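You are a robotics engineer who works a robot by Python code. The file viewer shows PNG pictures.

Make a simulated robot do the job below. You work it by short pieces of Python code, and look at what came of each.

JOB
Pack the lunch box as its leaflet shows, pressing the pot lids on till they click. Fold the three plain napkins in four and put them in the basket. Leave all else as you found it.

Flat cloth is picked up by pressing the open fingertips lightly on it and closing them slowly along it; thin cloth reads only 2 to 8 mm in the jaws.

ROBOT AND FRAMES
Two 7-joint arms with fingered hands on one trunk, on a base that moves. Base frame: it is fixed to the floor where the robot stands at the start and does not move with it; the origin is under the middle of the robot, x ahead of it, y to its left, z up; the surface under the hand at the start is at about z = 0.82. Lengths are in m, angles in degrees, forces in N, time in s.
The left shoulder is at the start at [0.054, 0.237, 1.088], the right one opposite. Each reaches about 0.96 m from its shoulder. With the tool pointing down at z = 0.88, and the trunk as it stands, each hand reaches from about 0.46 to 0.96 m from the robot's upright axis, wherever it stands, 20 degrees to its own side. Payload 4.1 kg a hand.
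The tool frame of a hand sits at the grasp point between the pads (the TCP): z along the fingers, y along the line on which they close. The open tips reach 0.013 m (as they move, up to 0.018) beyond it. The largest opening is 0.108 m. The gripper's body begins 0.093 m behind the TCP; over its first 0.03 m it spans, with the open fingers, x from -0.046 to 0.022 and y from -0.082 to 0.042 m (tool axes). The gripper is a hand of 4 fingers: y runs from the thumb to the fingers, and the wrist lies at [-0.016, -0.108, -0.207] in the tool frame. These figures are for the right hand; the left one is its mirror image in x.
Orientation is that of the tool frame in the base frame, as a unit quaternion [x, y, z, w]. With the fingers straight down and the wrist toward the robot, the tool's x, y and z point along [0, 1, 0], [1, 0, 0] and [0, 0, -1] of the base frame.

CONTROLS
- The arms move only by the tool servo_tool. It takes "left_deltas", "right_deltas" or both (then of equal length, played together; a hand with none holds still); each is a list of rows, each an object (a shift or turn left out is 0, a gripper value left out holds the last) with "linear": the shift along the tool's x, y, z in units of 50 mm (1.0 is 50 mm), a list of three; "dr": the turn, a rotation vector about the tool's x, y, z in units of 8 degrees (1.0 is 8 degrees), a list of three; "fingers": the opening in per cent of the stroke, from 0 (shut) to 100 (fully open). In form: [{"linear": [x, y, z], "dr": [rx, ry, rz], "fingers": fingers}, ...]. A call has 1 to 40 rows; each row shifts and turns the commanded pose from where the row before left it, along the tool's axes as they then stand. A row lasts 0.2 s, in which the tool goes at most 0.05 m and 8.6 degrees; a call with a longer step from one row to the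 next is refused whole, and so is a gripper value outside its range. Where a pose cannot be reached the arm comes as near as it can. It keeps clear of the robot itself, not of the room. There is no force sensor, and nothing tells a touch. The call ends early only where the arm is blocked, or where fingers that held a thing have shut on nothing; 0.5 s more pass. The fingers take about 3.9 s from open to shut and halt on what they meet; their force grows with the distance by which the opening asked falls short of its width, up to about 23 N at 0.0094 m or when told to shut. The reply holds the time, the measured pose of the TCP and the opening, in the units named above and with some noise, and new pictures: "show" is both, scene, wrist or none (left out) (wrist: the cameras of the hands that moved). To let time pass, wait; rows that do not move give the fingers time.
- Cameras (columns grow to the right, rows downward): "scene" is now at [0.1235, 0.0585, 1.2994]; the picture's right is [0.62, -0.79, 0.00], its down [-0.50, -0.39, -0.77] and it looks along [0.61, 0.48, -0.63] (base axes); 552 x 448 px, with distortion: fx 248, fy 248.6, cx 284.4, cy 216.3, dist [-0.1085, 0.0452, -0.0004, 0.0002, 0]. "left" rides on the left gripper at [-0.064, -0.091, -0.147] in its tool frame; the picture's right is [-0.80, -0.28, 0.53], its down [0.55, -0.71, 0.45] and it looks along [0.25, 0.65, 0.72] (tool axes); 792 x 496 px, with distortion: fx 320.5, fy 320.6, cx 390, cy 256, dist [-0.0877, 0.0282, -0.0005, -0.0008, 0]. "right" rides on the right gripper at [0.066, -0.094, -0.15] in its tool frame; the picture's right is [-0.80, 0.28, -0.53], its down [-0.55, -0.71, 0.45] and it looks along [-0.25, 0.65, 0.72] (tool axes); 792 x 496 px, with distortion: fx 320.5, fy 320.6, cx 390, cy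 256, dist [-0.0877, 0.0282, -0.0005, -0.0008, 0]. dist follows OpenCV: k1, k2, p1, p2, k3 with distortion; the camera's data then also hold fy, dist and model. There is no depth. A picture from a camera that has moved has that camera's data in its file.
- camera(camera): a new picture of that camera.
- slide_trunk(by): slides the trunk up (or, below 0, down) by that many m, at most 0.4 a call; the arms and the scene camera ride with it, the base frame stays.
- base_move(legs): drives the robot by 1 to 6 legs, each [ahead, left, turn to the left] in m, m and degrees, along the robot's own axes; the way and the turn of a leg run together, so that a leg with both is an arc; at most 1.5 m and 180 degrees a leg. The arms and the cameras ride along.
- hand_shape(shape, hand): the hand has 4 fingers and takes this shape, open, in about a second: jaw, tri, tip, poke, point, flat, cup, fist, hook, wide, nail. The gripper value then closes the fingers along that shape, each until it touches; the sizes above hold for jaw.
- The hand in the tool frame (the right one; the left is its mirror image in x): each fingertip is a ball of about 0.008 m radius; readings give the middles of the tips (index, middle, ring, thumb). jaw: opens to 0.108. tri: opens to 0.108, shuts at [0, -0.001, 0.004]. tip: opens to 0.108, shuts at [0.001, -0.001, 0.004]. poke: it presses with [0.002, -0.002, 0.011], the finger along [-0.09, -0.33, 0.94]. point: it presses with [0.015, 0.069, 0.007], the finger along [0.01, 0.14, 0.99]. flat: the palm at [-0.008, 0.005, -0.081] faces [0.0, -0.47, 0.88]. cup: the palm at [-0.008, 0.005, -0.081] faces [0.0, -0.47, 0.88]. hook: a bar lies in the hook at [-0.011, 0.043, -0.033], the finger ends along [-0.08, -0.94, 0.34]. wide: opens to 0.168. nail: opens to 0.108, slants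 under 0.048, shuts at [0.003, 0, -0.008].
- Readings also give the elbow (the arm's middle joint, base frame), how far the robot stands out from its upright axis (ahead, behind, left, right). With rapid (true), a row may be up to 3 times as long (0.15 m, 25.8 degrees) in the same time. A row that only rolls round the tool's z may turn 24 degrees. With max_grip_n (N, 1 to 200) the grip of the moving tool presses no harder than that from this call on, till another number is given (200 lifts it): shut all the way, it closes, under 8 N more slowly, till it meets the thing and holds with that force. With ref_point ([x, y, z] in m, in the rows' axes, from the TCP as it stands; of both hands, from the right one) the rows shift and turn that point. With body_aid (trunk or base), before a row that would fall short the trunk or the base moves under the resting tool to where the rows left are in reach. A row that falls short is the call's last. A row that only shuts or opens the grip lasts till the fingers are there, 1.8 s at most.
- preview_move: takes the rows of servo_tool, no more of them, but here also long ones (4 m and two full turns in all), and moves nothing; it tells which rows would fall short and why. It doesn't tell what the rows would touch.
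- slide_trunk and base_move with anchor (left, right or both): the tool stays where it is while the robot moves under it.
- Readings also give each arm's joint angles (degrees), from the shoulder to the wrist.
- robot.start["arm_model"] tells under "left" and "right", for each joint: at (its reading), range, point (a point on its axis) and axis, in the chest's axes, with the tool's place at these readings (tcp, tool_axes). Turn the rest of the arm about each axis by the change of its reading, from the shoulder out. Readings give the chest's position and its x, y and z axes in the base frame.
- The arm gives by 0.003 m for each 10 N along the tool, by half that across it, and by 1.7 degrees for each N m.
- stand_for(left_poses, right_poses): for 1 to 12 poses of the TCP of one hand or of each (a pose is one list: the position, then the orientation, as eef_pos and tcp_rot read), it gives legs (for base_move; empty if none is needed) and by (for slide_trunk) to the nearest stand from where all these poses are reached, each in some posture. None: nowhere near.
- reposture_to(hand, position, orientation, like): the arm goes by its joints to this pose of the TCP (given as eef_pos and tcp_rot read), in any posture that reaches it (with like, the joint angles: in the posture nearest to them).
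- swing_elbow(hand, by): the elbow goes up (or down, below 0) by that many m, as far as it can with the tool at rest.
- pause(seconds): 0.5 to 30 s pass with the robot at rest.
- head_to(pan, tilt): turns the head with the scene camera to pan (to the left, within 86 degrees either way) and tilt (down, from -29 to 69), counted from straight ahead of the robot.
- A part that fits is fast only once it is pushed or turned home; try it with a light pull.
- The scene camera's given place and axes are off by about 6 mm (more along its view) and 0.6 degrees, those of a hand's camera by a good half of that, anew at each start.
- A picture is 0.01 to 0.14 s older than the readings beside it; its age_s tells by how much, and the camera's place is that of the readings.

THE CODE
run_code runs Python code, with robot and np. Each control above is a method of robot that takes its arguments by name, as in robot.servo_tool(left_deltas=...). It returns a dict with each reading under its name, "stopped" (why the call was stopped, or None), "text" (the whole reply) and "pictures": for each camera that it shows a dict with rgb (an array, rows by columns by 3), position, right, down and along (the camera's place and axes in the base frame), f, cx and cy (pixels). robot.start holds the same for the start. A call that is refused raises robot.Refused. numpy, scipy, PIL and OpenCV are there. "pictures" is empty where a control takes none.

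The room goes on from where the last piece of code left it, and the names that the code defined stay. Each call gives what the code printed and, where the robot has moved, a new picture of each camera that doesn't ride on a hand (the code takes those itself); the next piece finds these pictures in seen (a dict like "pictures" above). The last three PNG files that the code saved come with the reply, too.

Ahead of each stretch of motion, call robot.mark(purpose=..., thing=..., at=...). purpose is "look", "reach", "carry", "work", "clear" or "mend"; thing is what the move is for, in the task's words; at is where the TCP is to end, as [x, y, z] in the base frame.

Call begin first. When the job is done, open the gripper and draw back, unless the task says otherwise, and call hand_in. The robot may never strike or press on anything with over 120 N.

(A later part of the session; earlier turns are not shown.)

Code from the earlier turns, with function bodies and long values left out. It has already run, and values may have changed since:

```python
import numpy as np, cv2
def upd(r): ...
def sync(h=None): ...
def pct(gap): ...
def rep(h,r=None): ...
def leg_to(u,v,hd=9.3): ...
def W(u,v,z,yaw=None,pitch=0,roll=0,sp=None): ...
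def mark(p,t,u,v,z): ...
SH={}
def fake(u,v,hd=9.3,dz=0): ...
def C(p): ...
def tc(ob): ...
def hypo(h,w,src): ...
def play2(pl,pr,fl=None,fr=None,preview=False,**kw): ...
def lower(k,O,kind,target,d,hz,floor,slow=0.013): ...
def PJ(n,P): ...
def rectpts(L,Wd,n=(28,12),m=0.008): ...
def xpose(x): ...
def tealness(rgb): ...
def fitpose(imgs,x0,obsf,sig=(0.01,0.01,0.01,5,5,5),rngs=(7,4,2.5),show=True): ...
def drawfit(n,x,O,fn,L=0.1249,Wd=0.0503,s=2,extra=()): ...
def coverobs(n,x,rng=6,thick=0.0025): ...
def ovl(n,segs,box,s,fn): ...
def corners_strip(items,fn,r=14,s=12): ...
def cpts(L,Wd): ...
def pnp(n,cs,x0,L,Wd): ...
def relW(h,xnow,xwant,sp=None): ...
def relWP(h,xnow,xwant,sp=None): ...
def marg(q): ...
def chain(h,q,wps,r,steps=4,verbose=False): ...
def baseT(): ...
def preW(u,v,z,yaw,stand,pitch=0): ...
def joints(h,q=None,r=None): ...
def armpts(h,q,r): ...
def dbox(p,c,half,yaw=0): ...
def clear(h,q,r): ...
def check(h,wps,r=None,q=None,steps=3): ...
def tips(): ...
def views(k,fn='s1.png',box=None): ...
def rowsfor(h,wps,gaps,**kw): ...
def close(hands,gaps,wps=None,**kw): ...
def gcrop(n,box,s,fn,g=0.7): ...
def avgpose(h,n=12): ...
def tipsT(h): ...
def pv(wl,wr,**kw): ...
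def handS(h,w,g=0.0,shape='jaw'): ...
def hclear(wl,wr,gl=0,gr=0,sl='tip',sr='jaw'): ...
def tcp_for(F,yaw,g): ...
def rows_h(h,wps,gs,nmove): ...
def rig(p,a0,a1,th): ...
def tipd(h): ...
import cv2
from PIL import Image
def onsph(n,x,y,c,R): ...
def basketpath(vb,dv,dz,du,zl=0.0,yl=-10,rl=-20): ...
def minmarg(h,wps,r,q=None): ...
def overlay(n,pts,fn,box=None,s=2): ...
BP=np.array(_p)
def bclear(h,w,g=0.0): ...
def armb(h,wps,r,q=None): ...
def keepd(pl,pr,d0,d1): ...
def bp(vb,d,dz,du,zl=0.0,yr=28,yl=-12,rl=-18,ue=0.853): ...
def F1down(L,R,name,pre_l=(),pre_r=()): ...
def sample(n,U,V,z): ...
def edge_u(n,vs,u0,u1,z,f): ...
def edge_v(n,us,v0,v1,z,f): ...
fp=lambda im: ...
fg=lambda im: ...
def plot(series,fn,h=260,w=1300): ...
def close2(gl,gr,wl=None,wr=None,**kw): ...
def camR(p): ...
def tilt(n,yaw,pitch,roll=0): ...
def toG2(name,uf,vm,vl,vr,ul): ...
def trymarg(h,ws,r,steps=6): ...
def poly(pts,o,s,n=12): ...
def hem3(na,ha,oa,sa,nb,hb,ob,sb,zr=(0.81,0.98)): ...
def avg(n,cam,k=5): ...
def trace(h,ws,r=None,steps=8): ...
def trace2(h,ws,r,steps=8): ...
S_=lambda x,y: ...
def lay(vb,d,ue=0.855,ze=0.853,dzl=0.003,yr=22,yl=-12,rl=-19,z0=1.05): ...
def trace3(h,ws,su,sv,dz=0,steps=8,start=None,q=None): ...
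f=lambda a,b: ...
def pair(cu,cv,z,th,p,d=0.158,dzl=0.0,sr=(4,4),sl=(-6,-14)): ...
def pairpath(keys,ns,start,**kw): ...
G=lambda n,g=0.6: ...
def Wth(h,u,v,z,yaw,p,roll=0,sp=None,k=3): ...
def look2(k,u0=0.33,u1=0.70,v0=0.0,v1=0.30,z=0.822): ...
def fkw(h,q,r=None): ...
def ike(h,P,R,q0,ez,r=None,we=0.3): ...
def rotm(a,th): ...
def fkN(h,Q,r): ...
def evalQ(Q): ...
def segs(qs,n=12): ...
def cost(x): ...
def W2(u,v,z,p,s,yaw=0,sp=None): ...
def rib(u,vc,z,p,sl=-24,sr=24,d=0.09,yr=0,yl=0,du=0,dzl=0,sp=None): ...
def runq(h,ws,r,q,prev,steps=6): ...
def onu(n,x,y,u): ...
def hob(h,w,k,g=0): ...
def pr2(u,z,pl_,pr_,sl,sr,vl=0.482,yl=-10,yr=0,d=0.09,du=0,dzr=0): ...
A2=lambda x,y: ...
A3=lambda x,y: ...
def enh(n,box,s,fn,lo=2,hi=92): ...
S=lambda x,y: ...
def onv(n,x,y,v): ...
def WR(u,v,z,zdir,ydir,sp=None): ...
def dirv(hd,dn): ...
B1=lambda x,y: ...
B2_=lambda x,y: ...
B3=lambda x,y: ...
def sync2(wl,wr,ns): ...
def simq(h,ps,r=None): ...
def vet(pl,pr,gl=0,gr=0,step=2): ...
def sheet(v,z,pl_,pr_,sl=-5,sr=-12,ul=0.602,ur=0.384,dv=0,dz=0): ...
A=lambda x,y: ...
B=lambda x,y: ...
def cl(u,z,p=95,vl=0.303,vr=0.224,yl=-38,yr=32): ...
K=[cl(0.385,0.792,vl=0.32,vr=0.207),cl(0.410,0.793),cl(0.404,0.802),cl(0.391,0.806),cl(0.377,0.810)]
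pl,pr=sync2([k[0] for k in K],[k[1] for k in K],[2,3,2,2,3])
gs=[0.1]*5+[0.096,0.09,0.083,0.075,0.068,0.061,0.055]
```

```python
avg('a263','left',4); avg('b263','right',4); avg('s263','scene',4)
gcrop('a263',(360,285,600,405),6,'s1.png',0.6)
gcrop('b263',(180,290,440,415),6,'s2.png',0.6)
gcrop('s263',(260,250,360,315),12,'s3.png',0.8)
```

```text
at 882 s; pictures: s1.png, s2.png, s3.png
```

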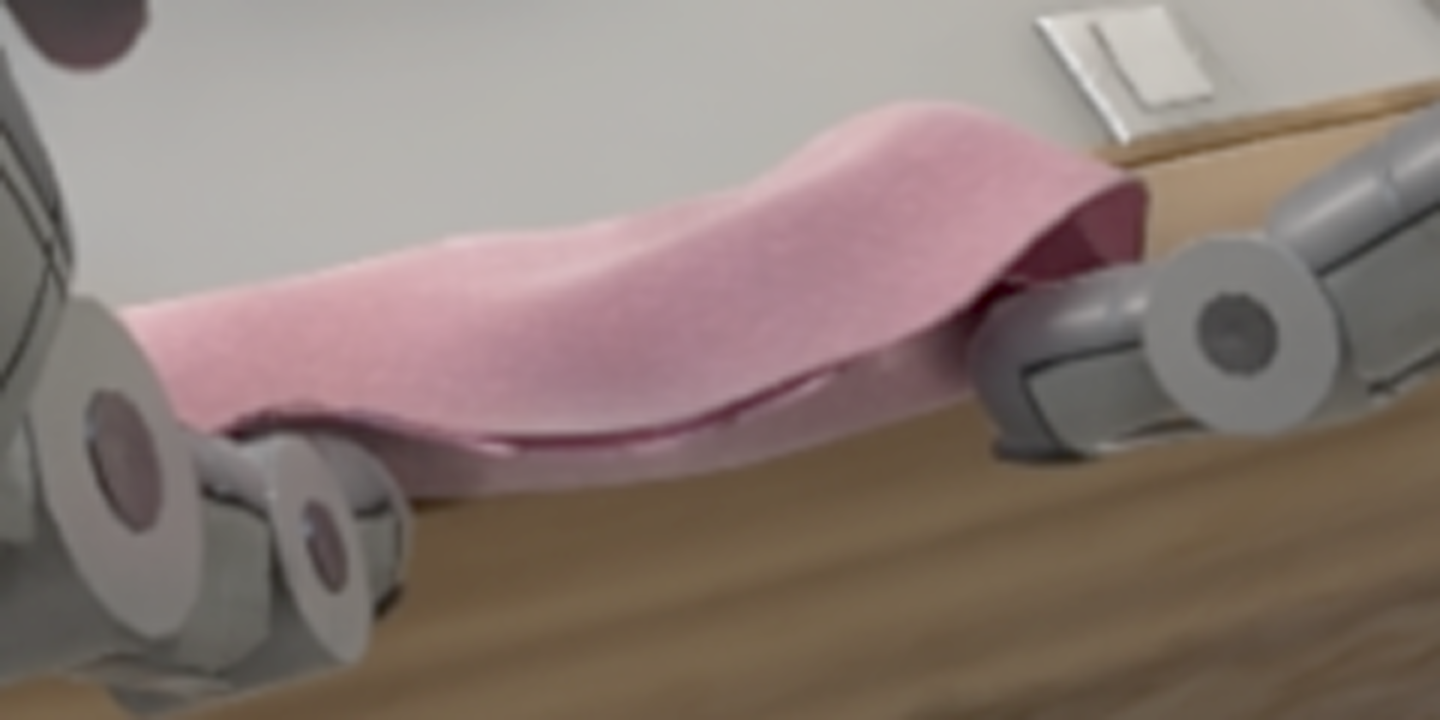

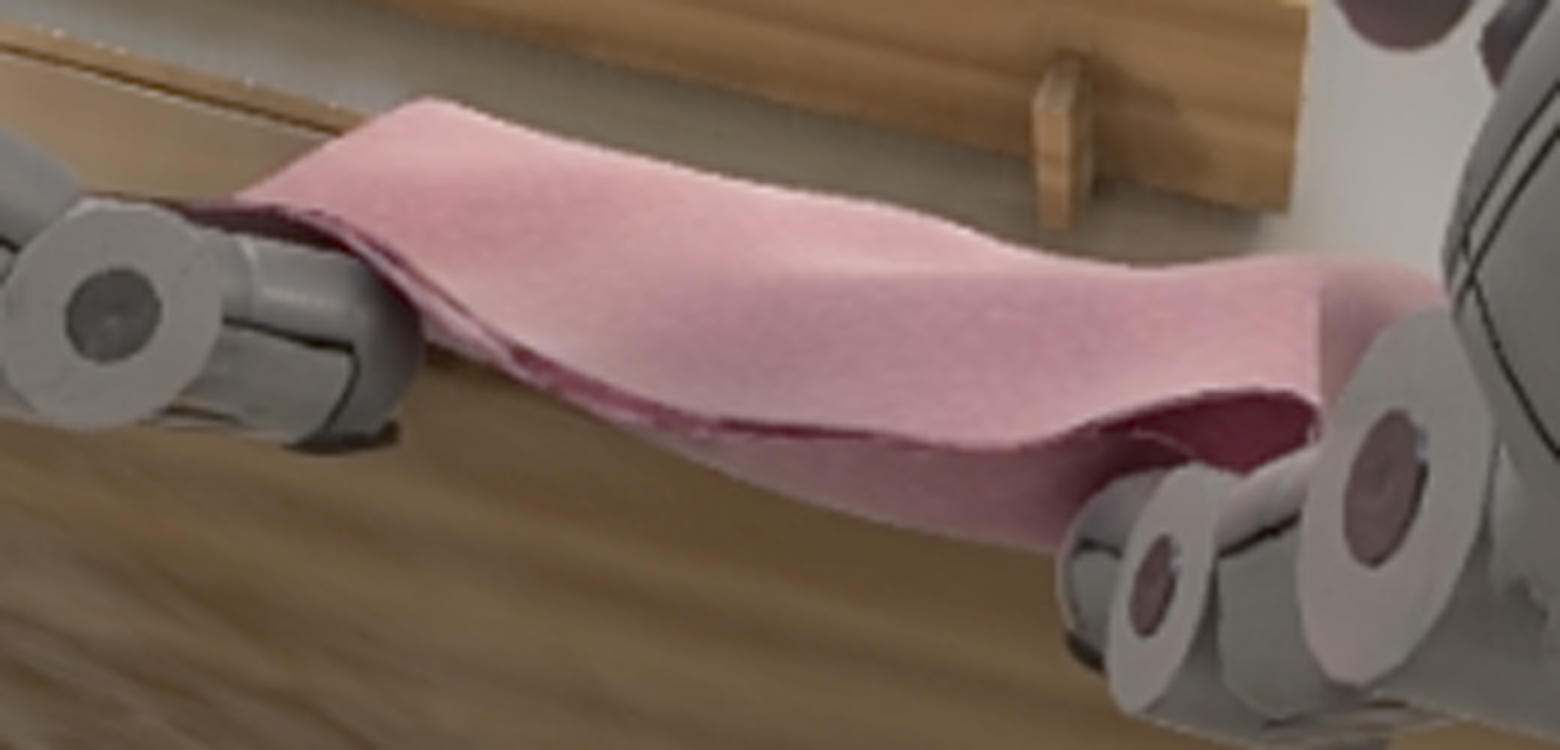

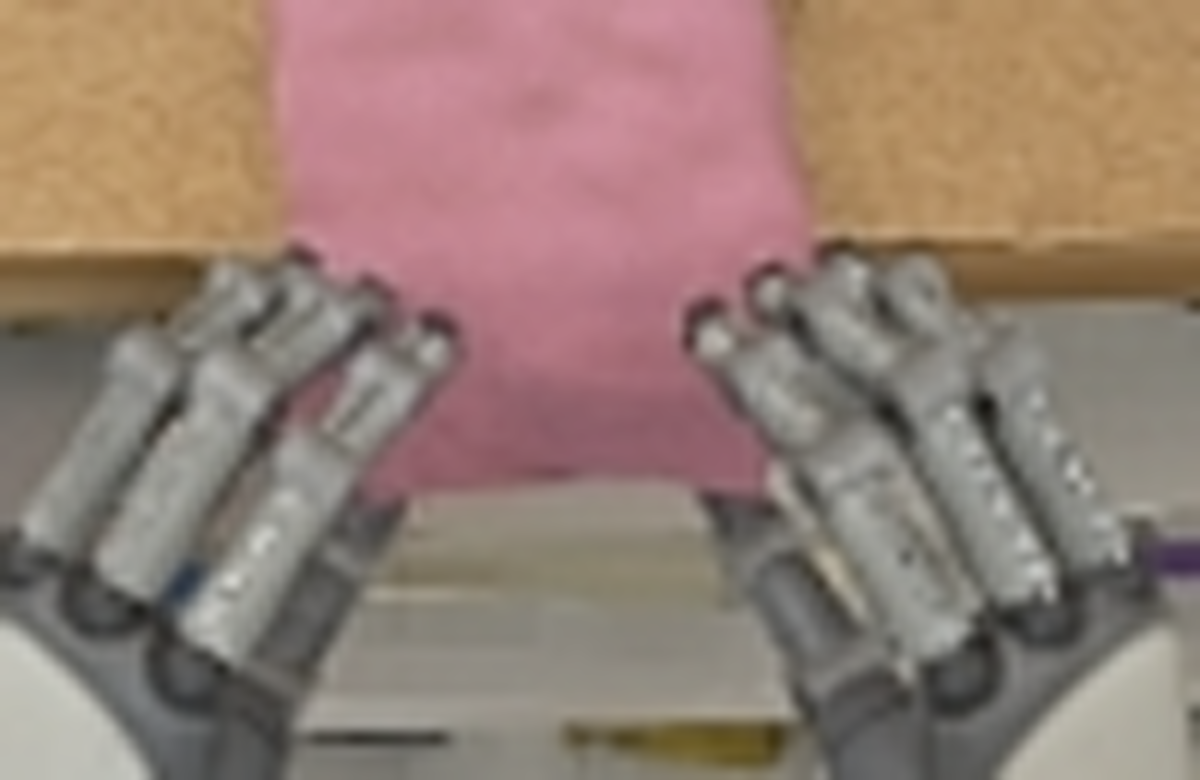

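```python
K=[cl(0.376,0.816,92),cl(0.373,0.818,90)]
pl,pr=sync2([k[0] for k in K],[k[1] for k in K],[6,7])
gs=[0.05,0.044,0.038,0.032,0.026,0.02,0.015,0.01,0.005,0,0,0,0]
print([min(hob('left',a,'table',g_),hob('right',b,'table',g_)) for a,b,g_ in zip(pl,pr,gs)])
mark('reach','pink napkin: hanging end',0.373,0.303,0.818)
play2(pl,pr,[pct(x) for x in gs],[pct(x) for x in gs],max_grip_n=20)
views(264,'v264.png'); print(tipd('left'),tipd('right'))
avg('a264','left',4); avg('b264','right',4)
gcrop('a264',(340,255,600,385),6,'s1.png',0.6)
gcrop('b264',(180,255,440,385),6,'s2.png',0.6)
```

```text
[0.025, 0.024, 0.022, 0.021, 0.019, 0.017, 0.016, 0.015, 0.015, 0.014, 0.015, 0.015, 0.016]
left t 885.1 T [0.3725 0.3032 0.8187] err mm [-0.5  0.2  0.7] rot err [-0.1  0.1 -0.3] gap 0.0 q [-1.8, 6.2, -40.5, 81.5, 5.0, 50.9, -1.4] elbow [-0.07  0.59  0.82] stopped None
right t 885.1 T [0.3727 0.2239 0.8175] err mm [-0.3 -0.1 -0.5] rot err [ 0.2  0.3 -0.2] gap 0.0 q [-0.2, 27.2, -48.5, 92.5, 32.2, 56.4, -16.1] elbow [-0.06 -0.06  0.86] stopped None
(array([[0.3702, 0.2937, 0.8211],
       [0.3825, 0.3081, 0.8212],
       [0.39  , 0.3243, 0.8197],
       [0.376 , 0.2999, 0.8087]]), array([0.015 , 0.0163])) (array([[0.3739, 0.2323, 0.8222],
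       [0.3827, 0.2189, 0.8206],
       [0.3876, 0.2014, 0.8188],
       [0.3756, 0.2273, 0.8099]]), array([0.0134, 0.0153]))
at 885 s; pictures: scene, v264.png, s1.png, s2.png
```

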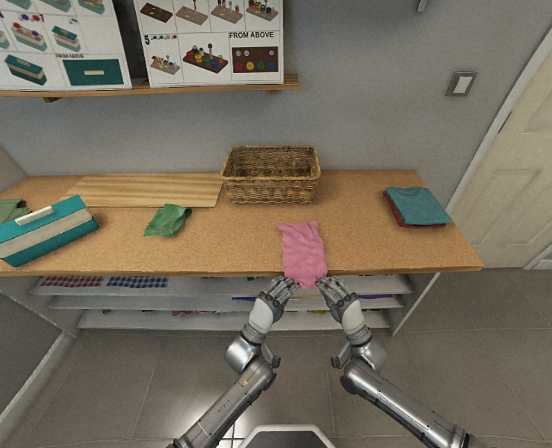

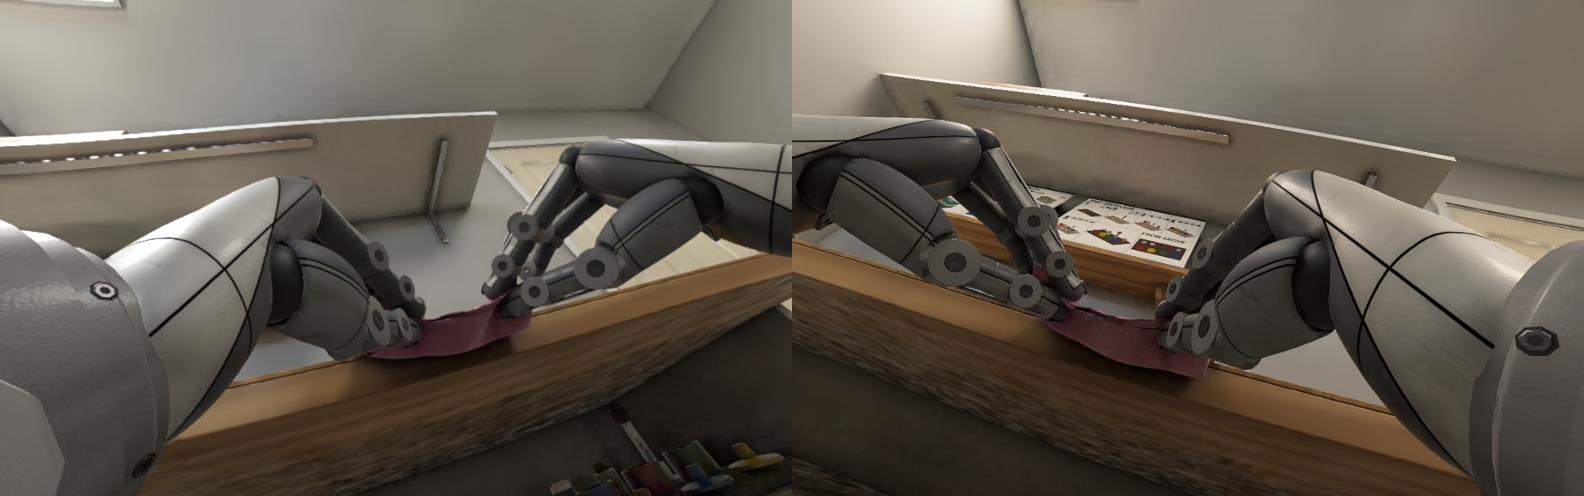

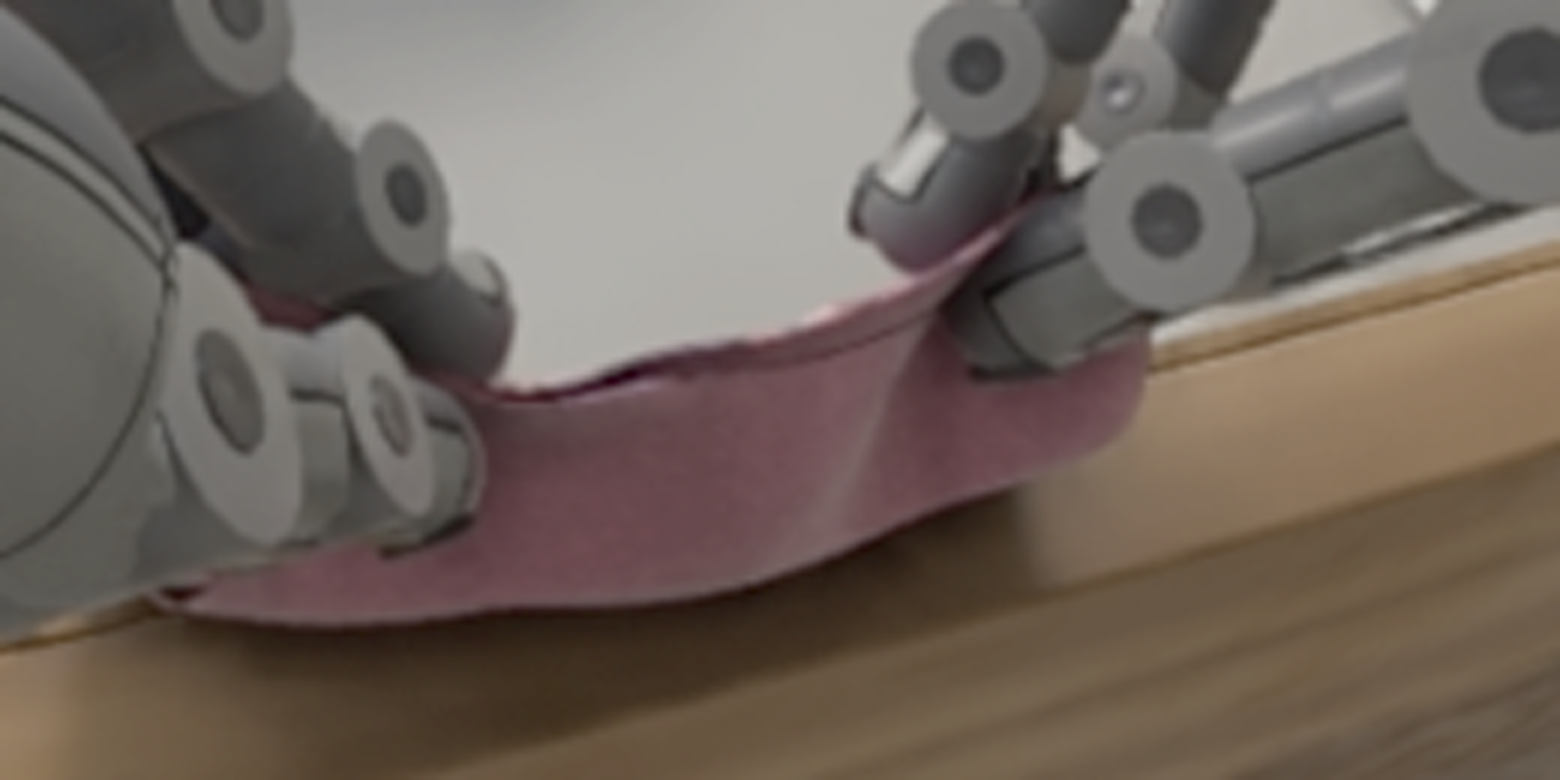

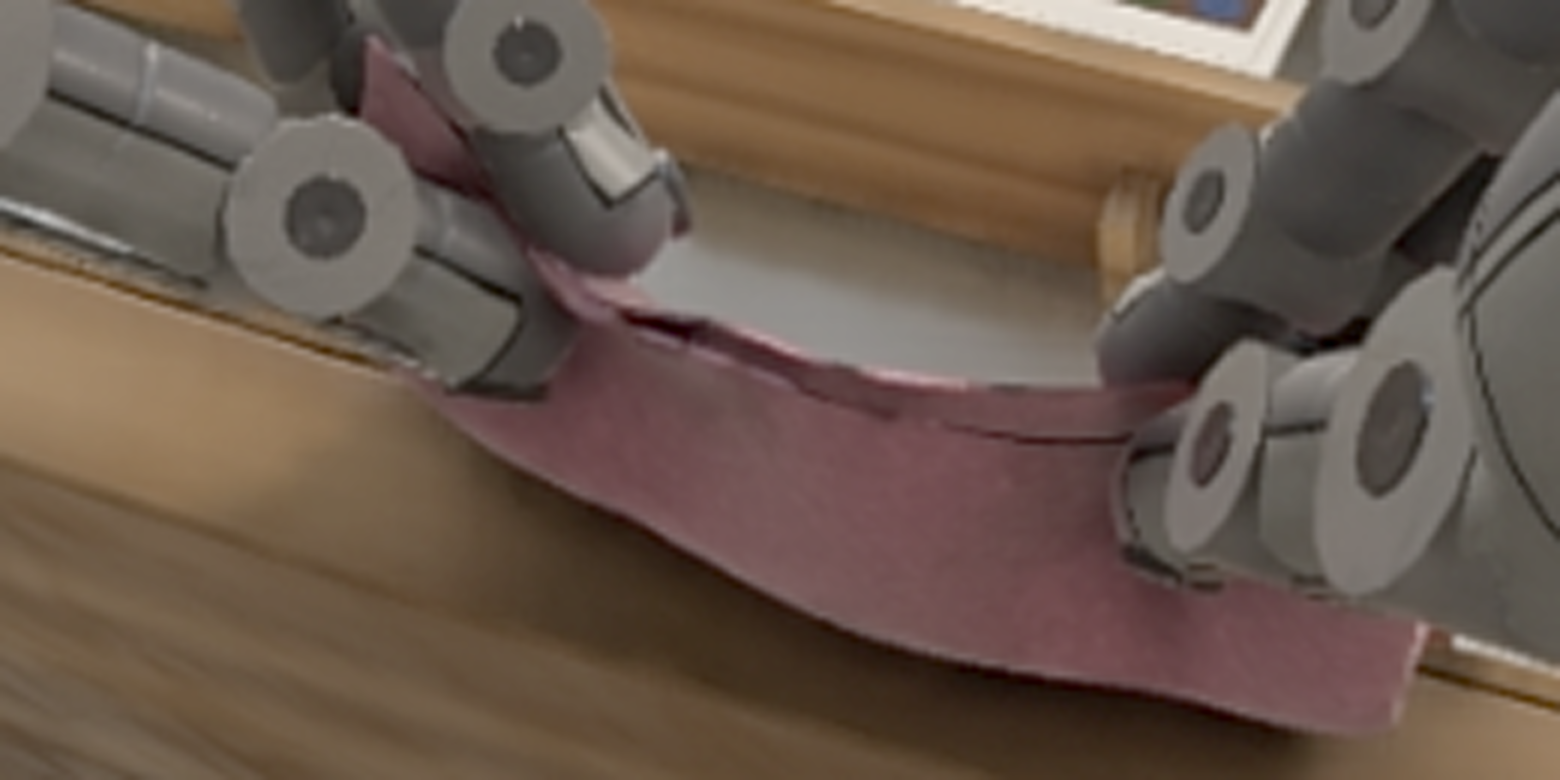

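```python
from scipy.optimize import minimize
D=0.08
def pq(u,vr,z,pl_,pr_,sl,sr,yl=0,yr=10,dzl=0,du=0,d=D): return W2(u+du,vr+d,z+dzl,pl_,sl,yl),W2(u,vr,z,pr_,sr,yr)
rB=fake(0.015,0.32,dz=0.125)
def clr(wl,wr,g=0):
    def bc(h,w):
        P,R=handS(h,w,g,'jaw'); return (np.linalg.norm(P[:,None]-BP[None],axis=2)-R[:,None]-0.007).min()
    A,ra=handS('left',wl,g,'jaw'); B,rb=handS('right',wr,g,'jaw')
    return bc('left',wl),bc('right',wr),(np.linalg.norm(A[:,None]-B[None],axis=2)-ra[:,None]-rb[None]).min()
for vr in (0.265,0.257,0.25):
  for (u,z) in ((0.843,0.857),(0.80,0.90),(0.765,0.94)):
    def cost(x):
        c=clr(*pq(u,vr,z,x[0],x[1],x[2],x[3],x[4],x[5]))
        return -min(min(c),0.014)+2e-6*((x[0]-5)**2+(x[1]-5)**2+(x[2]+15)**2+(x[3]-5)**2+x[4]**2+x[5]**2)
    best=min((minimize(cost,x0,method='Nelder-Mead',options=dict(maxfev=500,xatol=0.3,fatol=1e-4,initial_simplex=np.array(x0)+np.vstack([np.zeros(6),np.eye(6)*8]))) for x0 in ([-9,2,-26,-1,0,10],[5,5,-20,0,-10,0])),key=lambda o:o.fun)
    x=best.x; print(vr,u,z,x.round(),np.round(clr(*pq(u,vr,z,*x)),3))
```

```text
0.265 0.843 0.857 [  1.  -6. -21.  -4.  -5.  36.] [0.028 0.014 0.019]
0.265 0.8 0.9 [  2.   8. -20.   4.  -2.  15.] [0.025 0.014 0.014]
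0.265 0.765 0.94 [ -2.  12. -20.   8.  -1.   3.] [0.024 0.015 0.014]
0.257 0.843 0.857 [ -7.  -5. -37. -22.   5.  48.] [0.027 0.014 0.014]
0.257 0.8 0.9 [  4.   0. -17.  -1.   1.  36.] [0.021 0.014 0.015]
0.257 0.765 0.94 [  4.  12. -17.   4.   0.  18.] [0.022 0.014 0.014]
0.25 0.843 0.857 [  4.  -5. -29. -28.  -3.  49.] [0.02 0.01 0.01]
0.25 0.8 0.9 [ -1.  -5. -16. -11.  -3.  52.] [0.03  0.014 0.014]
0.25 0.765 0.94 [  3.  13. -14.  19.  -4.  31.] [0.023 0.014 0.035]
at 885 s; pictures: none, as the robot has not moved
```

```python
VR=0.264
Z=[(0.745,1.205,58,58,-30,26,0,0,0),(0.775,1.115,61,61,-28,24,0,0,0),(0.85,1.095,61,61,-28,24,0,0,0),(0.895,1.082,60,60,-28,24,0,0,0),
   (0.86,1.058,54,54,-27,22,0,0,0),(0.83,1.032,46,46,-26,20,0,0,0),(0.795,0.993,33,33,-24,16,0,0,0),(0.765,0.955,20,22,-23,12,0,3,0),(0.762,0.938,12,17,-23,9,0,6,0.001),
   (0.80,0.90,3,8,-24,4,-1,14,0.003),(0.826,0.873,-5,2,-25,0,-2,19,0.004),(0.843,0.856,-7,0,-26,-2,-2,21,0.005)]
WZ=[pq(z[0],VR,z[1],*z[2:]) for z in Z]
for z,w in zip(Z,WZ): print(z[:2],np.round(clr(*w),3),'shelf',min(hob('left',w[0],'shelf'),hob('right',w[1],'shelf')),'brk',min(hob('left',w[0],'bracket'),hob('right',w[1],'bracket')))
sync()
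K=[rib(0.39,0.266,0.875,82,-35,30,D),rib(0.455,0.278,0.965,70,-32,28,D),rib(0.53,0.294,1.06,60,-30,26,D),rib(0.575,0.304,1.205,58,-30,26,D)]
pl,pr=sync2([k[0] for k in K],[k[1] for k in K],[3,4,4,5])
vet(pl,pr)
QL,_=simq('left',pl);QR,_=simq('right',pr)
rB=fake(0.015,0.32,dz=0.125)
for h,i,q in (('left',0,QL[-1]),('right',1,QR[-1])):
    o,_=runq(h,[w[i] for w in WZ],rB,q,WZ[0][i])
    for x in o: print(h,x)
```

```text
(0.745, 1.205) [0.232 0.234 0.043] shelf 0.032 brk 0.103
(0.775, 1.115) [0.136 0.137 0.043] shelf 0.037 brk 0.08
(0.85, 1.095) [0.093 0.103 0.043] shelf 0.026 brk 0.025
(0.895, 1.082) [0.071 0.08  0.043] shelf 0.038 brk 0.019
(0.86, 1.058) [0.079 0.09  0.04 ] shelf 0.058 brk 0.051
(0.83, 1.032) [0.083 0.076 0.031] shelf 0.079 brk 0.084
(0.795, 0.993) [0.054 0.041 0.013] shelf 0.113 brk 0.121
(0.765, 0.955) [0.023 0.019 0.007] shelf 0.146 brk 0.156
(0.762, 0.938) [0.015 0.013 0.01 ] shelf 0.153 brk 0.164
(0.8, 0.9) [0.023 0.012 0.02 ] shelf 0.113 brk 0.161
(0.826, 0.873) [0.047 0.01  0.029] shelf 0.091 brk 0.125
(0.843, 0.856) [0.028 0.008 0.03 ] shelf 0.095 brk 0.118
marg 15 8 err 0.0 0.0 arm-arm 0.043 {'table': 0.024} d 0.08 0.08 qL [ 39.  -6.  -9. 114.   2. -53.  19.] qR [ 41. -14.   3. 118.   5. -59.   3.]
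left (18, 0.0, [40, -5, -8, 113, 3, -52, 19], [0.35, 0.49, 0.93], 'tb', 0.071, 'bk', 0.227, 'sh', 0.175)
left (17, 0.0, [32, -6, -10, 104, 3, -34, 14], [0.31, 0.49, 0.9], 'tb', 0.063, 'bk', 0.145, 'sh', 0.164)
left (18, 0.0, [39, -3, -7, 87, 8, -23, 13], [0.35, 0.5, 0.93], 'tb', 0.062, 'bk', 0.096, 'sh', 0.11)
left (20, 0.0, [45, -2, -6, 75, 11, -18, 12], [0.38, 0.5, 0.95], 'tb', 0.068, 'bk', 0.074, 'sh', 0.089)
left (19, 0.0, [40, -4, -5, 84, 7, -28, 14], [0.35, 0.49, 0.93], 'tb', 0.067, 'bk', 0.082, 'sh', 0.116)
left (16, 0.0, [37, -7, -6, 90, 3, -39, 16], [0.33, 0.48, 0.92], 'tb', 0.062, 'bk', 0.087, 'sh', 0.137)
left (14, 0.0, [35, -9, -6, 94, 0, -55, 20], [0.32, 0.47, 0.91], 'tb', 0.062, 'bk', 0.091, 'sh', 0.156)
left (13, 0.0, [35, -10, -5, 95, 0, -68, 22], [0.32, 0.46, 0.91], 'tb', 0.064, 'bk', 0.088, 'sh', 0.168)
left (13, 0.0, [38, -10, -4, 92, 2, -75, 24], [0.33, 0.46, 0.92], 'tb', 0.066, 'bk', 0.082, 'sh', 0.158)
left (14, 0.0, [45, -7, 0, 76, 8, -74, 24], [0.37, 0.47, 0.96], 'tb', 0.071, 'bk', 0.051, 'sh', 0.117)
left (17, 0.0, [53, -4, 2, 59, 14, -72, 24], [0.41, 0.48, 1.0], 'tb', 0.089, 'bk', 0.053, 'sh', 0.094)
left (19, 0.0, [58, -3, 3, 49, 18, -67, 23], [0.42, 0.48, 1.02], 'tb', 0.123, 'bk', 0.057, 'sh', 0.098)
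right (8, 0.0, [41, -15, 3, 115, 4, -58, 3], [0.34, 0.21, 0.94], 'tb', 0.086, 'bk', 0.239, 'sh', 0.197)
right (8, 0.0, [32, -15, 1, 107, 8, -40, -4], [0.3, 0.2, 0.9], 'tb', 0.077, 'bk', 0.151, 'sh', 0.183)
right (9, 0.0, [40, -10, 4, 91, 13, -30, -5], [0.34, 0.18, 0.93], 'tb', 0.072, 'bk', 0.105, 'sh', 0.133)
right (13, 0.0, [45, -8, 5, 79, 16, -24, -6], [0.37, 0.17, 0.95], 'tb', 0.074, 'bk', 0.083, 'sh', 0.113)
right (10, 0.0, [41, -13, 7, 87, 8, -33, -4], [0.34, 0.19, 0.94], 'tb', 0.077, 'bk', 0.092, 'sh', 0.134)
right (6, 0.0, [39, -17, 8, 92, 0, -43, -1], [0.32, 0.21, 0.93], 'tb', 0.077, 'bk', 0.094, 'sh', 0.151)
right (2, 0.0, [38, -21, 8, 95, -9, -57, 3], [0.31, 0.24, 0.93], 'tb', 0.08, 'bk', 0.101, 'sh', 0.165)
right (2, 0.0, [37, -21, 8, 95, -12, -69, 2], [0.31, 0.24, 0.93], 'tb', 0.087, 'bk', 0.097, 'sh', 0.176)
right (2, 0.0, [39, -20, 8, 92, -12, -73, 1], [0.31, 0.23, 0.93], 'tb', 0.087, 'bk', 0.09, 'sh', 0.17)
right (4, 0.0, [47, -14, 9, 75, -6, -74, -2], [0.36, 0.21, 0.96], 'tb', 0.086, 'bk', 0.059, 'sh', 0.129)
right (10, 0.0, [54, -10, 8, 60, -3, -71, -5], [0.4, 0.19, 0.99], 'tb', 0.097, 'bk', 0.045, 'sh', 0.104)
right (14, 0.0, [57, -8, 7, 50, -1, -67, -5], [0.41, 0.19, 1.02], 'tb', 0.121, 'bk', 0.033, 'sh', 0.101)
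at 885 s; pictures: none, as the robot has not moved
```

```python
K=[rib(0.39,0.266,0.875,82,-35,30,D),rib(0.455,0.278,0.965,70,-32,28,D),rib(0.53,0.30,1.06,60,-30,27,D),rib(0.575,0.335,1.205,58,-30,27,D)]
pl,pr=sync2([k[0] for k in K],[k[1] for k in K],[3,4,4,5])
vet(pl,pr)
mark('carry','pink napkin',0.575,0.375,1.205)
play2(pl,pr)
views(265,'v265.png'); avg('s265','scene',4); print(tipd('left')[1],tipd('right')[1])
gcrop('s265',(180,60,400,300),5,'s1.png',0.8)
```

```text
marg 15 6 err 0.0 0.0 arm-arm 0.043 {'table': 0.024} d 0.08 0.08 qL [ 39.  -2.  -8. 116.   6. -54.  20.] qR [ 41. -17.   1. 116.   2. -58.   3.]
left t 889.9 T [0.5767 0.3761 1.2037] err mm [ 1.7  1.1 -1.3] rot err [0.2 0.  0.5] gap 0.0 q [40.6, 18.4, -24.0, 115.5, -3.0, -48.5, 49.8] elbow [0.21 0.64 0.95] stopped None
right t 889.9 T [0.5742 0.2972 1.2051] err mm [-0.8  2.2  0.1] rot err [-0.3 -0.3  0.2] gap 0.0 q [40.7, 12.0, -22.1, 115.4, -5.2, -51.8, 43.0] elbow [0.21 0.06 0.94] stopped None
[0.014  0.0156] [0.0128 0.0131]
at 891 s; pictures: scene, v265.png, s1.png
```

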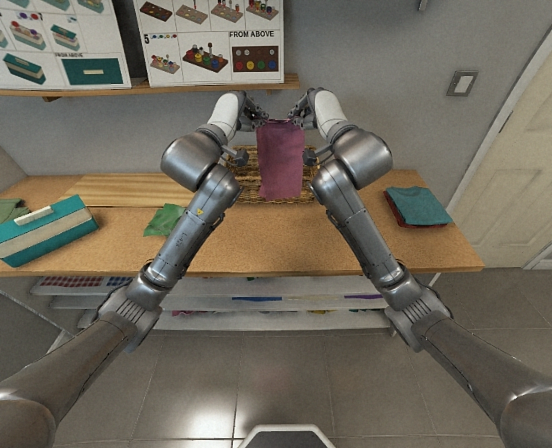

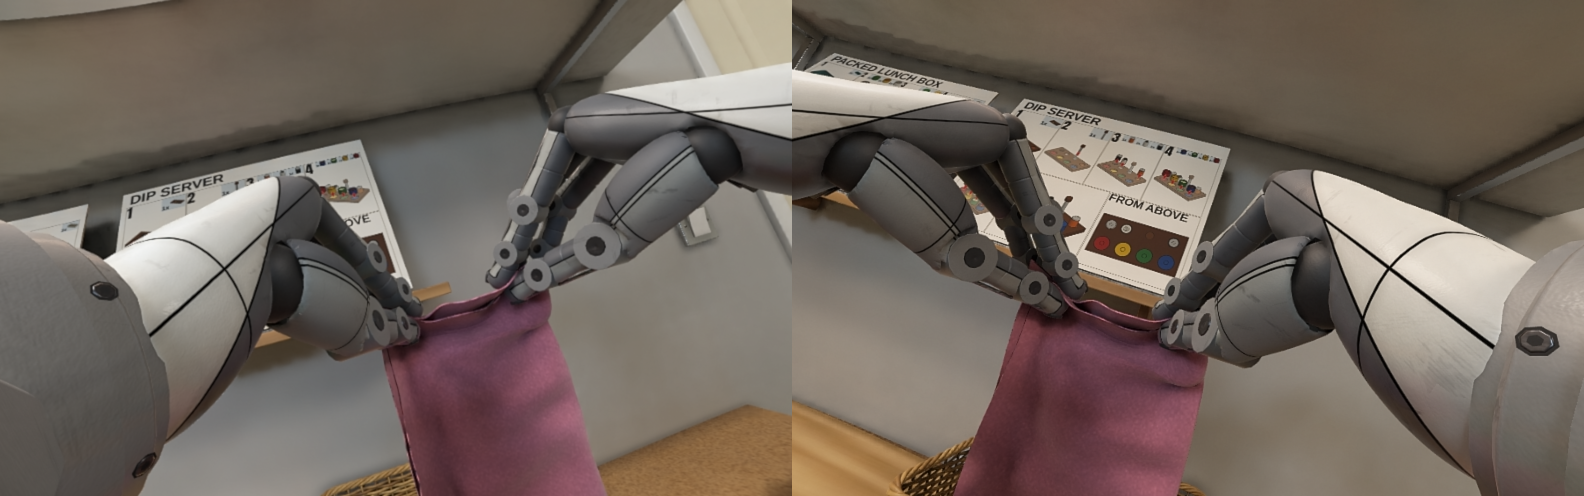

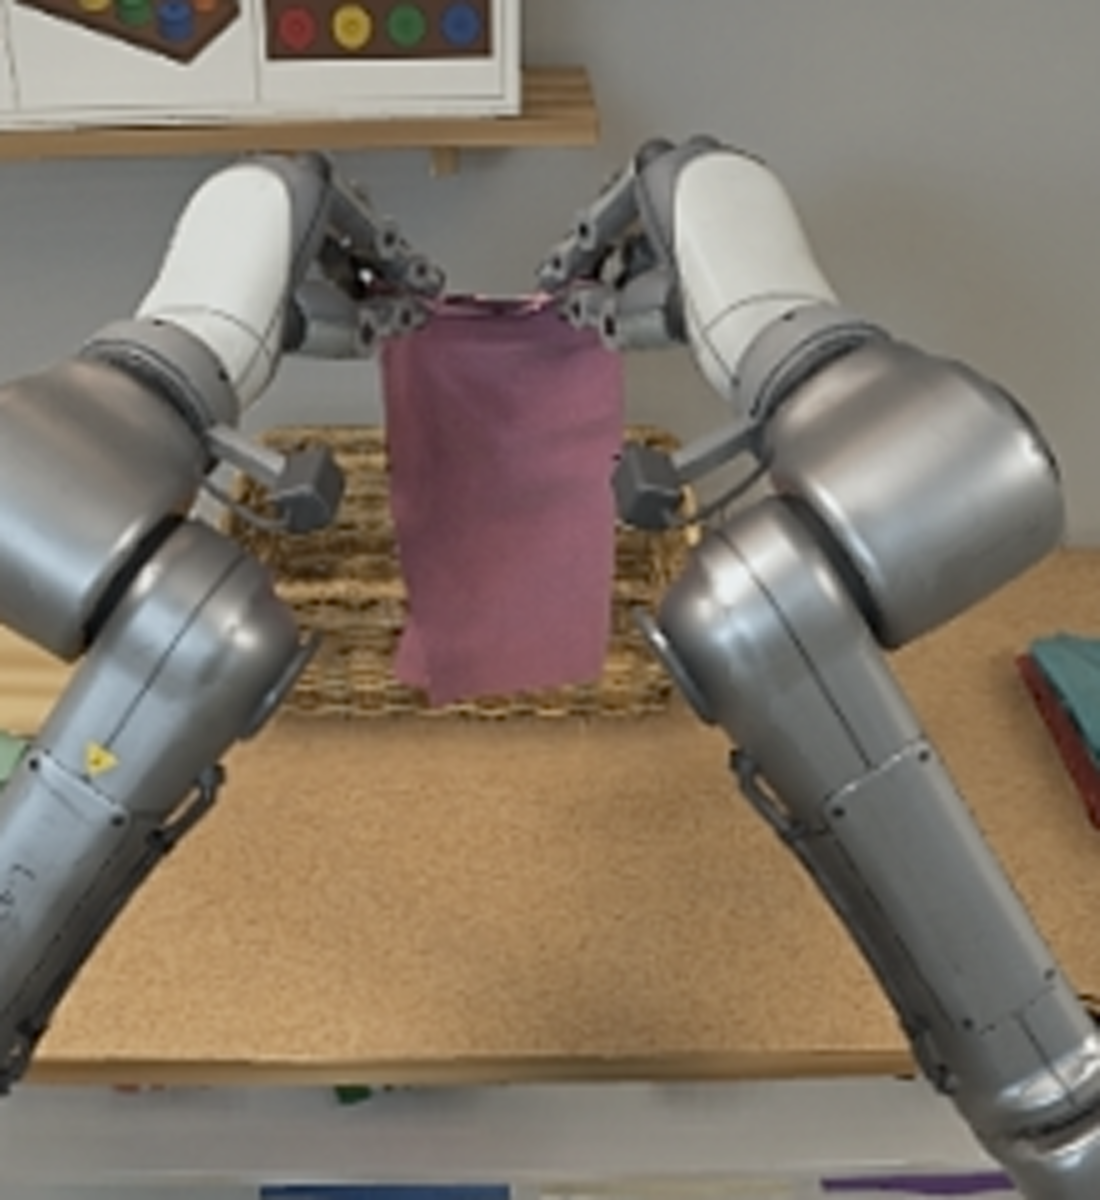

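```python
for n,p in [('near corner',(435,703)),('far corner',(397,682)),('fold',(600,680)),('mid',(520,690))]:
    print(n,[onu(C('s265'),180+p[0]/5,60+p[1]/5,u).round(3) for u in (0.57,0.59,0.61)])
gcrop('s265',(250,165,315,210),16,'s1.png',0.7)
mark('carry','pink napkin',0.737,0.333,1.205)
r=upd(robot.base_move(legs=[leg_to(0.015,0.29)])); sync(); print(r['stopped'],baseT()); rep('left');rep('right')
avg('s266','scene',4); gcrop('s266',(150,60,420,300),4,'s2.png',0.7)
```

```text
near corner [array([0.57 , 0.368, 0.942]), array([0.59 , 0.374, 0.927]), array([0.61 , 0.375, 0.911])]
far corner [array([0.57 , 0.394, 0.96 ]), array([0.59 , 0.396, 0.944]), array([0.61 , 0.398, 0.929])]
fold [array([0.57 , 0.274, 0.959]), array([0.59 , 0.272, 0.944]), array([0.61 , 0.27 , 0.928])]
mid [array([0.57 , 0.321, 0.953]), array([0.59 , 0.321, 0.937]), array([0.61 , 0.321, 0.921])]
None (np.float64(0.018674427802637023), np.float64(0.28482597449362673), -0.40000000000000036)
left t 892.9 T [0.7398 0.3287 1.2041] err mm [0. 0. 0.] rot err [0. 0. 0.] gap 0.0 q [40.6, 18.4, -24.0, 115.5, -3.0, -48.5, 49.8] elbow [0.37 0.6  0.95] stopped None
right t 892.9 T [0.737  0.2499 1.2059] err mm [0. 0. 0.] rot err [0. 0. 0.] gap 0.0 q [40.7, 12.0, -22.1, 115.5, -5.1, -51.9, 43.0] elbow [0.37 0.01 0.94] stopped None
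at 894 s; pictures: scene, s1.png, s2.png
```

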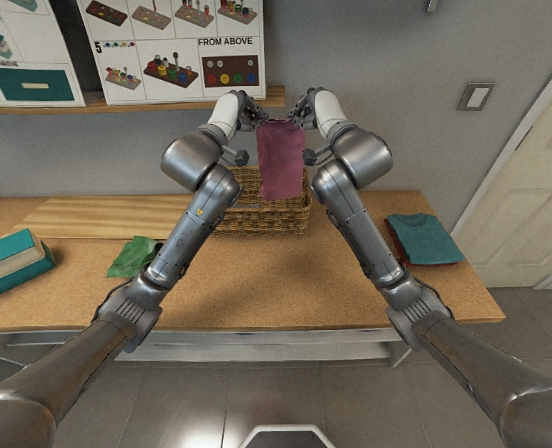

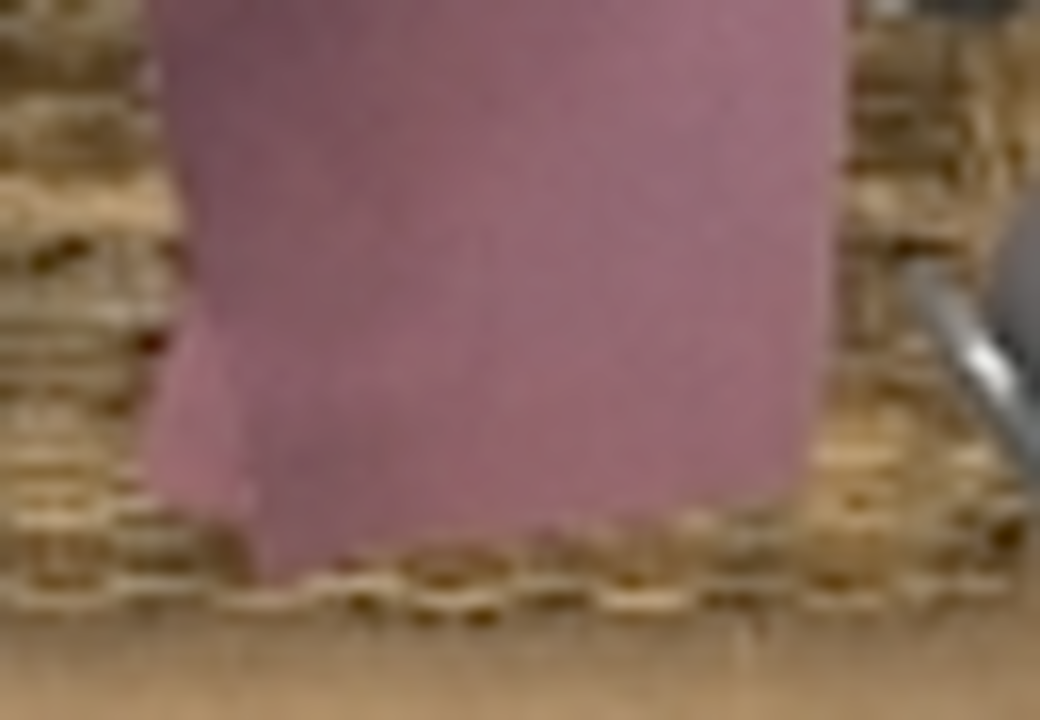

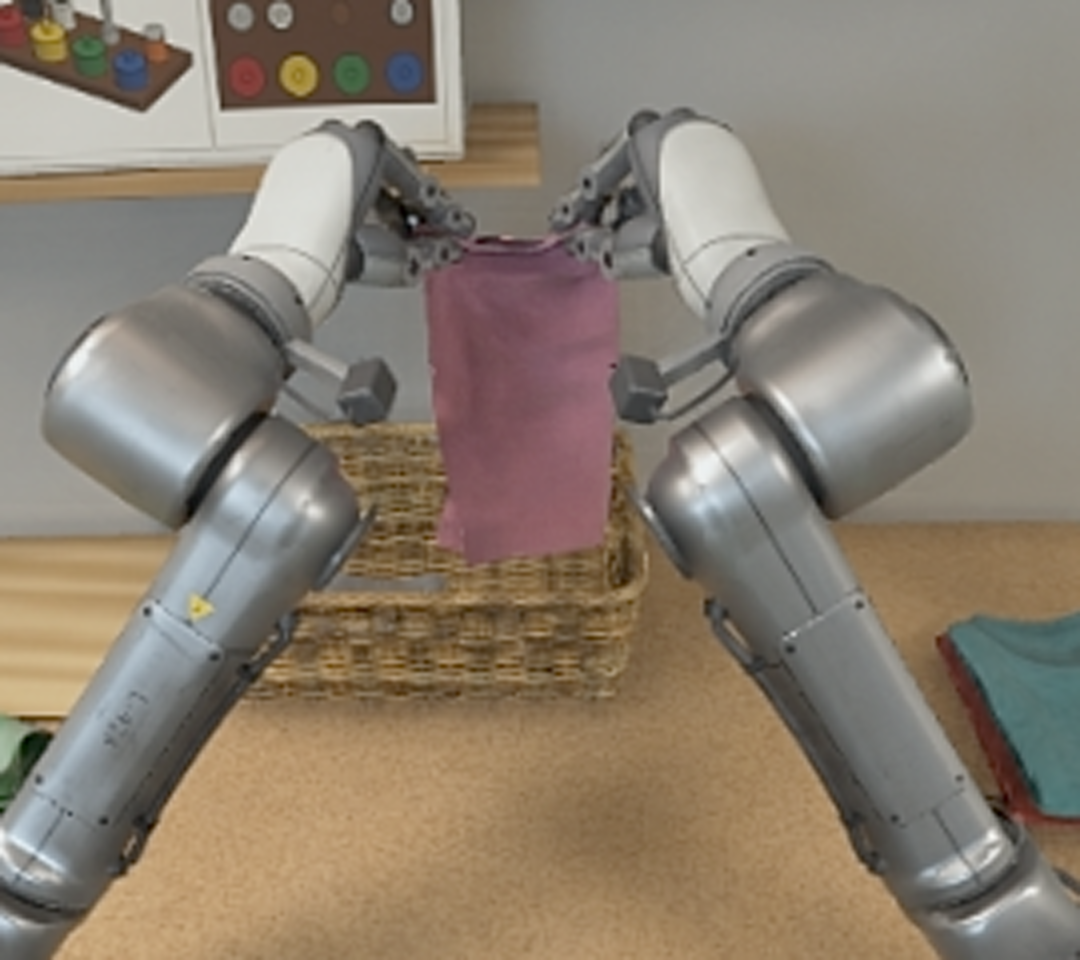

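```python
im=cv2.resize(SH['s266']['rgb'][150:250,200:330],None,fx=9,fy=9,interpolation=cv2.INTER_CUBIC).copy()
for x,y in PJ('s266',BP[BP[:,2]>0.94]): cv2.circle(im,(int((x-200+0.5)*9),int((y-150+0.5)*9)),2,(0,255,255),-1)
Image.fromarray(im).save('s1.png')
Z=[(0.762,1.185,59,59,-29,26,0,0,0),(0.775,1.13,61,61,-28,25,0,0,0),(0.845,1.105,62,62,-28,24,0,0,0),(0.893,1.093,62,62,-28,24,0,0,0)]
WZ=[pq(z[0],VR,z[1],*z[2:]) for z in Z]
pl,pr=sync2([k[0] for k in WZ],[k[1] for k in WZ],[2,2,3,3])
vet(pl,pr,step=1)
print([min(hob('left',a,'bracket'),hob('left',a,'shelf'),hob('right',b,'shelf')) for a,b in zip(pl,pr)])
```

```text
marg 31 24 err 0.0 0.0 arm-arm 0.042 {'table': 0.055, 'shelf': 0.015, 'bracket': 0.014, 'basket': 0.058} d 0.08 0.08 qL [ 44.  10. -17.  76.  -8. -12.  44.] qR [ 45.   1. -13.  72. -17. -14.  41.]
[0.025, 0.015, 0.017, 0.025, 0.026, 0.025, 0.019, 0.014, 0.014, 0.015]
at 894 s; pictures: s1.png
```

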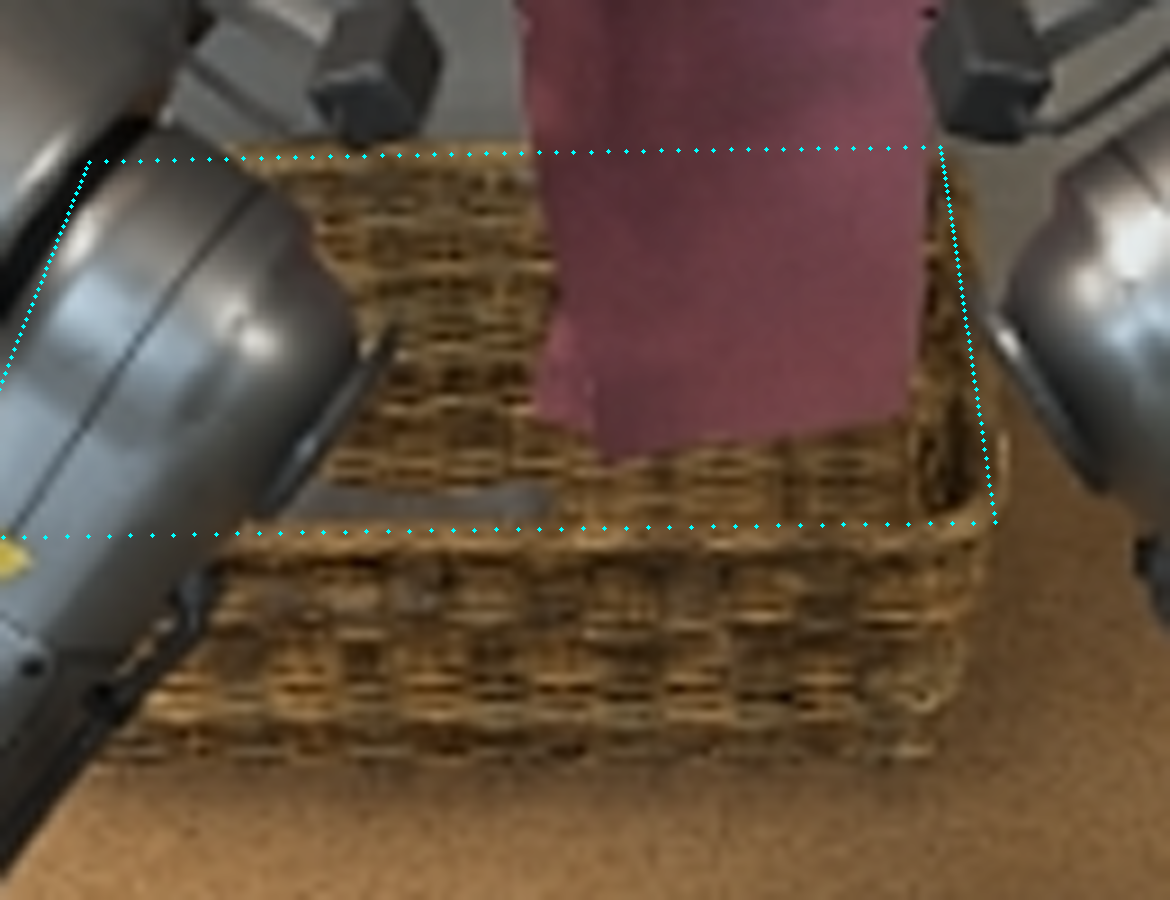

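```python
Z=[(0.745,1.18,61,61,-29,26,0,0,0),(0.768,1.125,65,65,-28,25,0,0,0),(0.845,1.104,69,69,-28,24,0,0,0),(0.892,1.094,68,68,-28,24,0,0,0)]
WZ=[pq(z[0],VR,z[1],*z[2:]) for z in Z]
pl,pr=sync2([k[0] for k in WZ],[k[1] for k in WZ],[2,2,3,3])
aa,ob=vet(pl,pr,step=1)
assert min(ob.values())>0.015
mark('carry','pink napkin',0.892,0.344,1.094)
play2(pl,pr)
views(267,'v267.png'); avg('s267','scene',4); gcrop('s267',(200,110,360,240),8,'s2.png',0.7)
```

```text
marg 29 20 err 0.0 0.0 arm-arm 0.042 {'table': 0.048, 'shelf': 0.028, 'bracket': 0.014, 'basket': 0.039} d 0.079 0.08 qL [ 42.   7. -13.  73. -11.  -3.  41.] qR [ 44.  -3.  -8.  70. -21.  -5.  37.]
Traceback (most recent call last):
  File "code460", line 5, in <module>
    assert min(ob.values())>0.015
           ^^^^^^^^^^^^^^^^^^^^^^
AssertionError
at 894 s; pictures: none, as the robot has not moved
```

```python
Z=[(0.745,1.18,61,61,-29,26,0,0,0),(0.768,1.122,65,65,-28,25,0,0,0),(0.845,1.098,68,68,-28,24,0,0,0),(0.892,1.089,67,67,-28,24,0,0,0)]
WZ=[pq(z[0],VR-0.002,z[1],*z[2:]) for z in Z]
pl,pr=sync2([k[0] for k in WZ],[k[1] for k in WZ],[2,2,3,3])
aa,ob=vet(pl,pr,step=1)
assert min(ob.values())>0.015
mark('carry','pink napkin',0.892,0.342,1.089)
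play2(pl,pr)
views(267,'v267.png'); avg('s267','scene',4); gcrop('s267',(200,110,360,240),8,'s2.png',0.7)
```

```text
marg 29 21 err 0.0 0.0 arm-arm 0.042 {'table': 0.047, 'shelf': 0.033, 'bracket': 0.019, 'basket': 0.038} d 0.079 0.08 qL [ 42.   7. -14.  73. -11.  -4.  41.] qR [ 44.  -2.  -8.  70. -20.  -6.  37.]
left t 897.4 T [0.8928 0.343  1.089 ] err mm [0.8 1.  0. ] rot err [-0.1  0.   0.3] gap 0.0 q [42.2, 6.8, -13.7, 73.3, -12.5, -4.5, 42.1] elbow [0.38 0.53 0.94] stopped None
right t 897.4 T [0.8925 0.2624 1.0883] err mm [ 0.5  0.4 -0.7] rot err [ 0.1 -0.   0.3] gap 0.0 q [43.6, -0.6, -9.6, 68.5, -32.6, -3.7, 52.2] elbow [0.37 0.09 0.94] stopped None
at 898 s; pictures: scene, v267.png, s2.png
```

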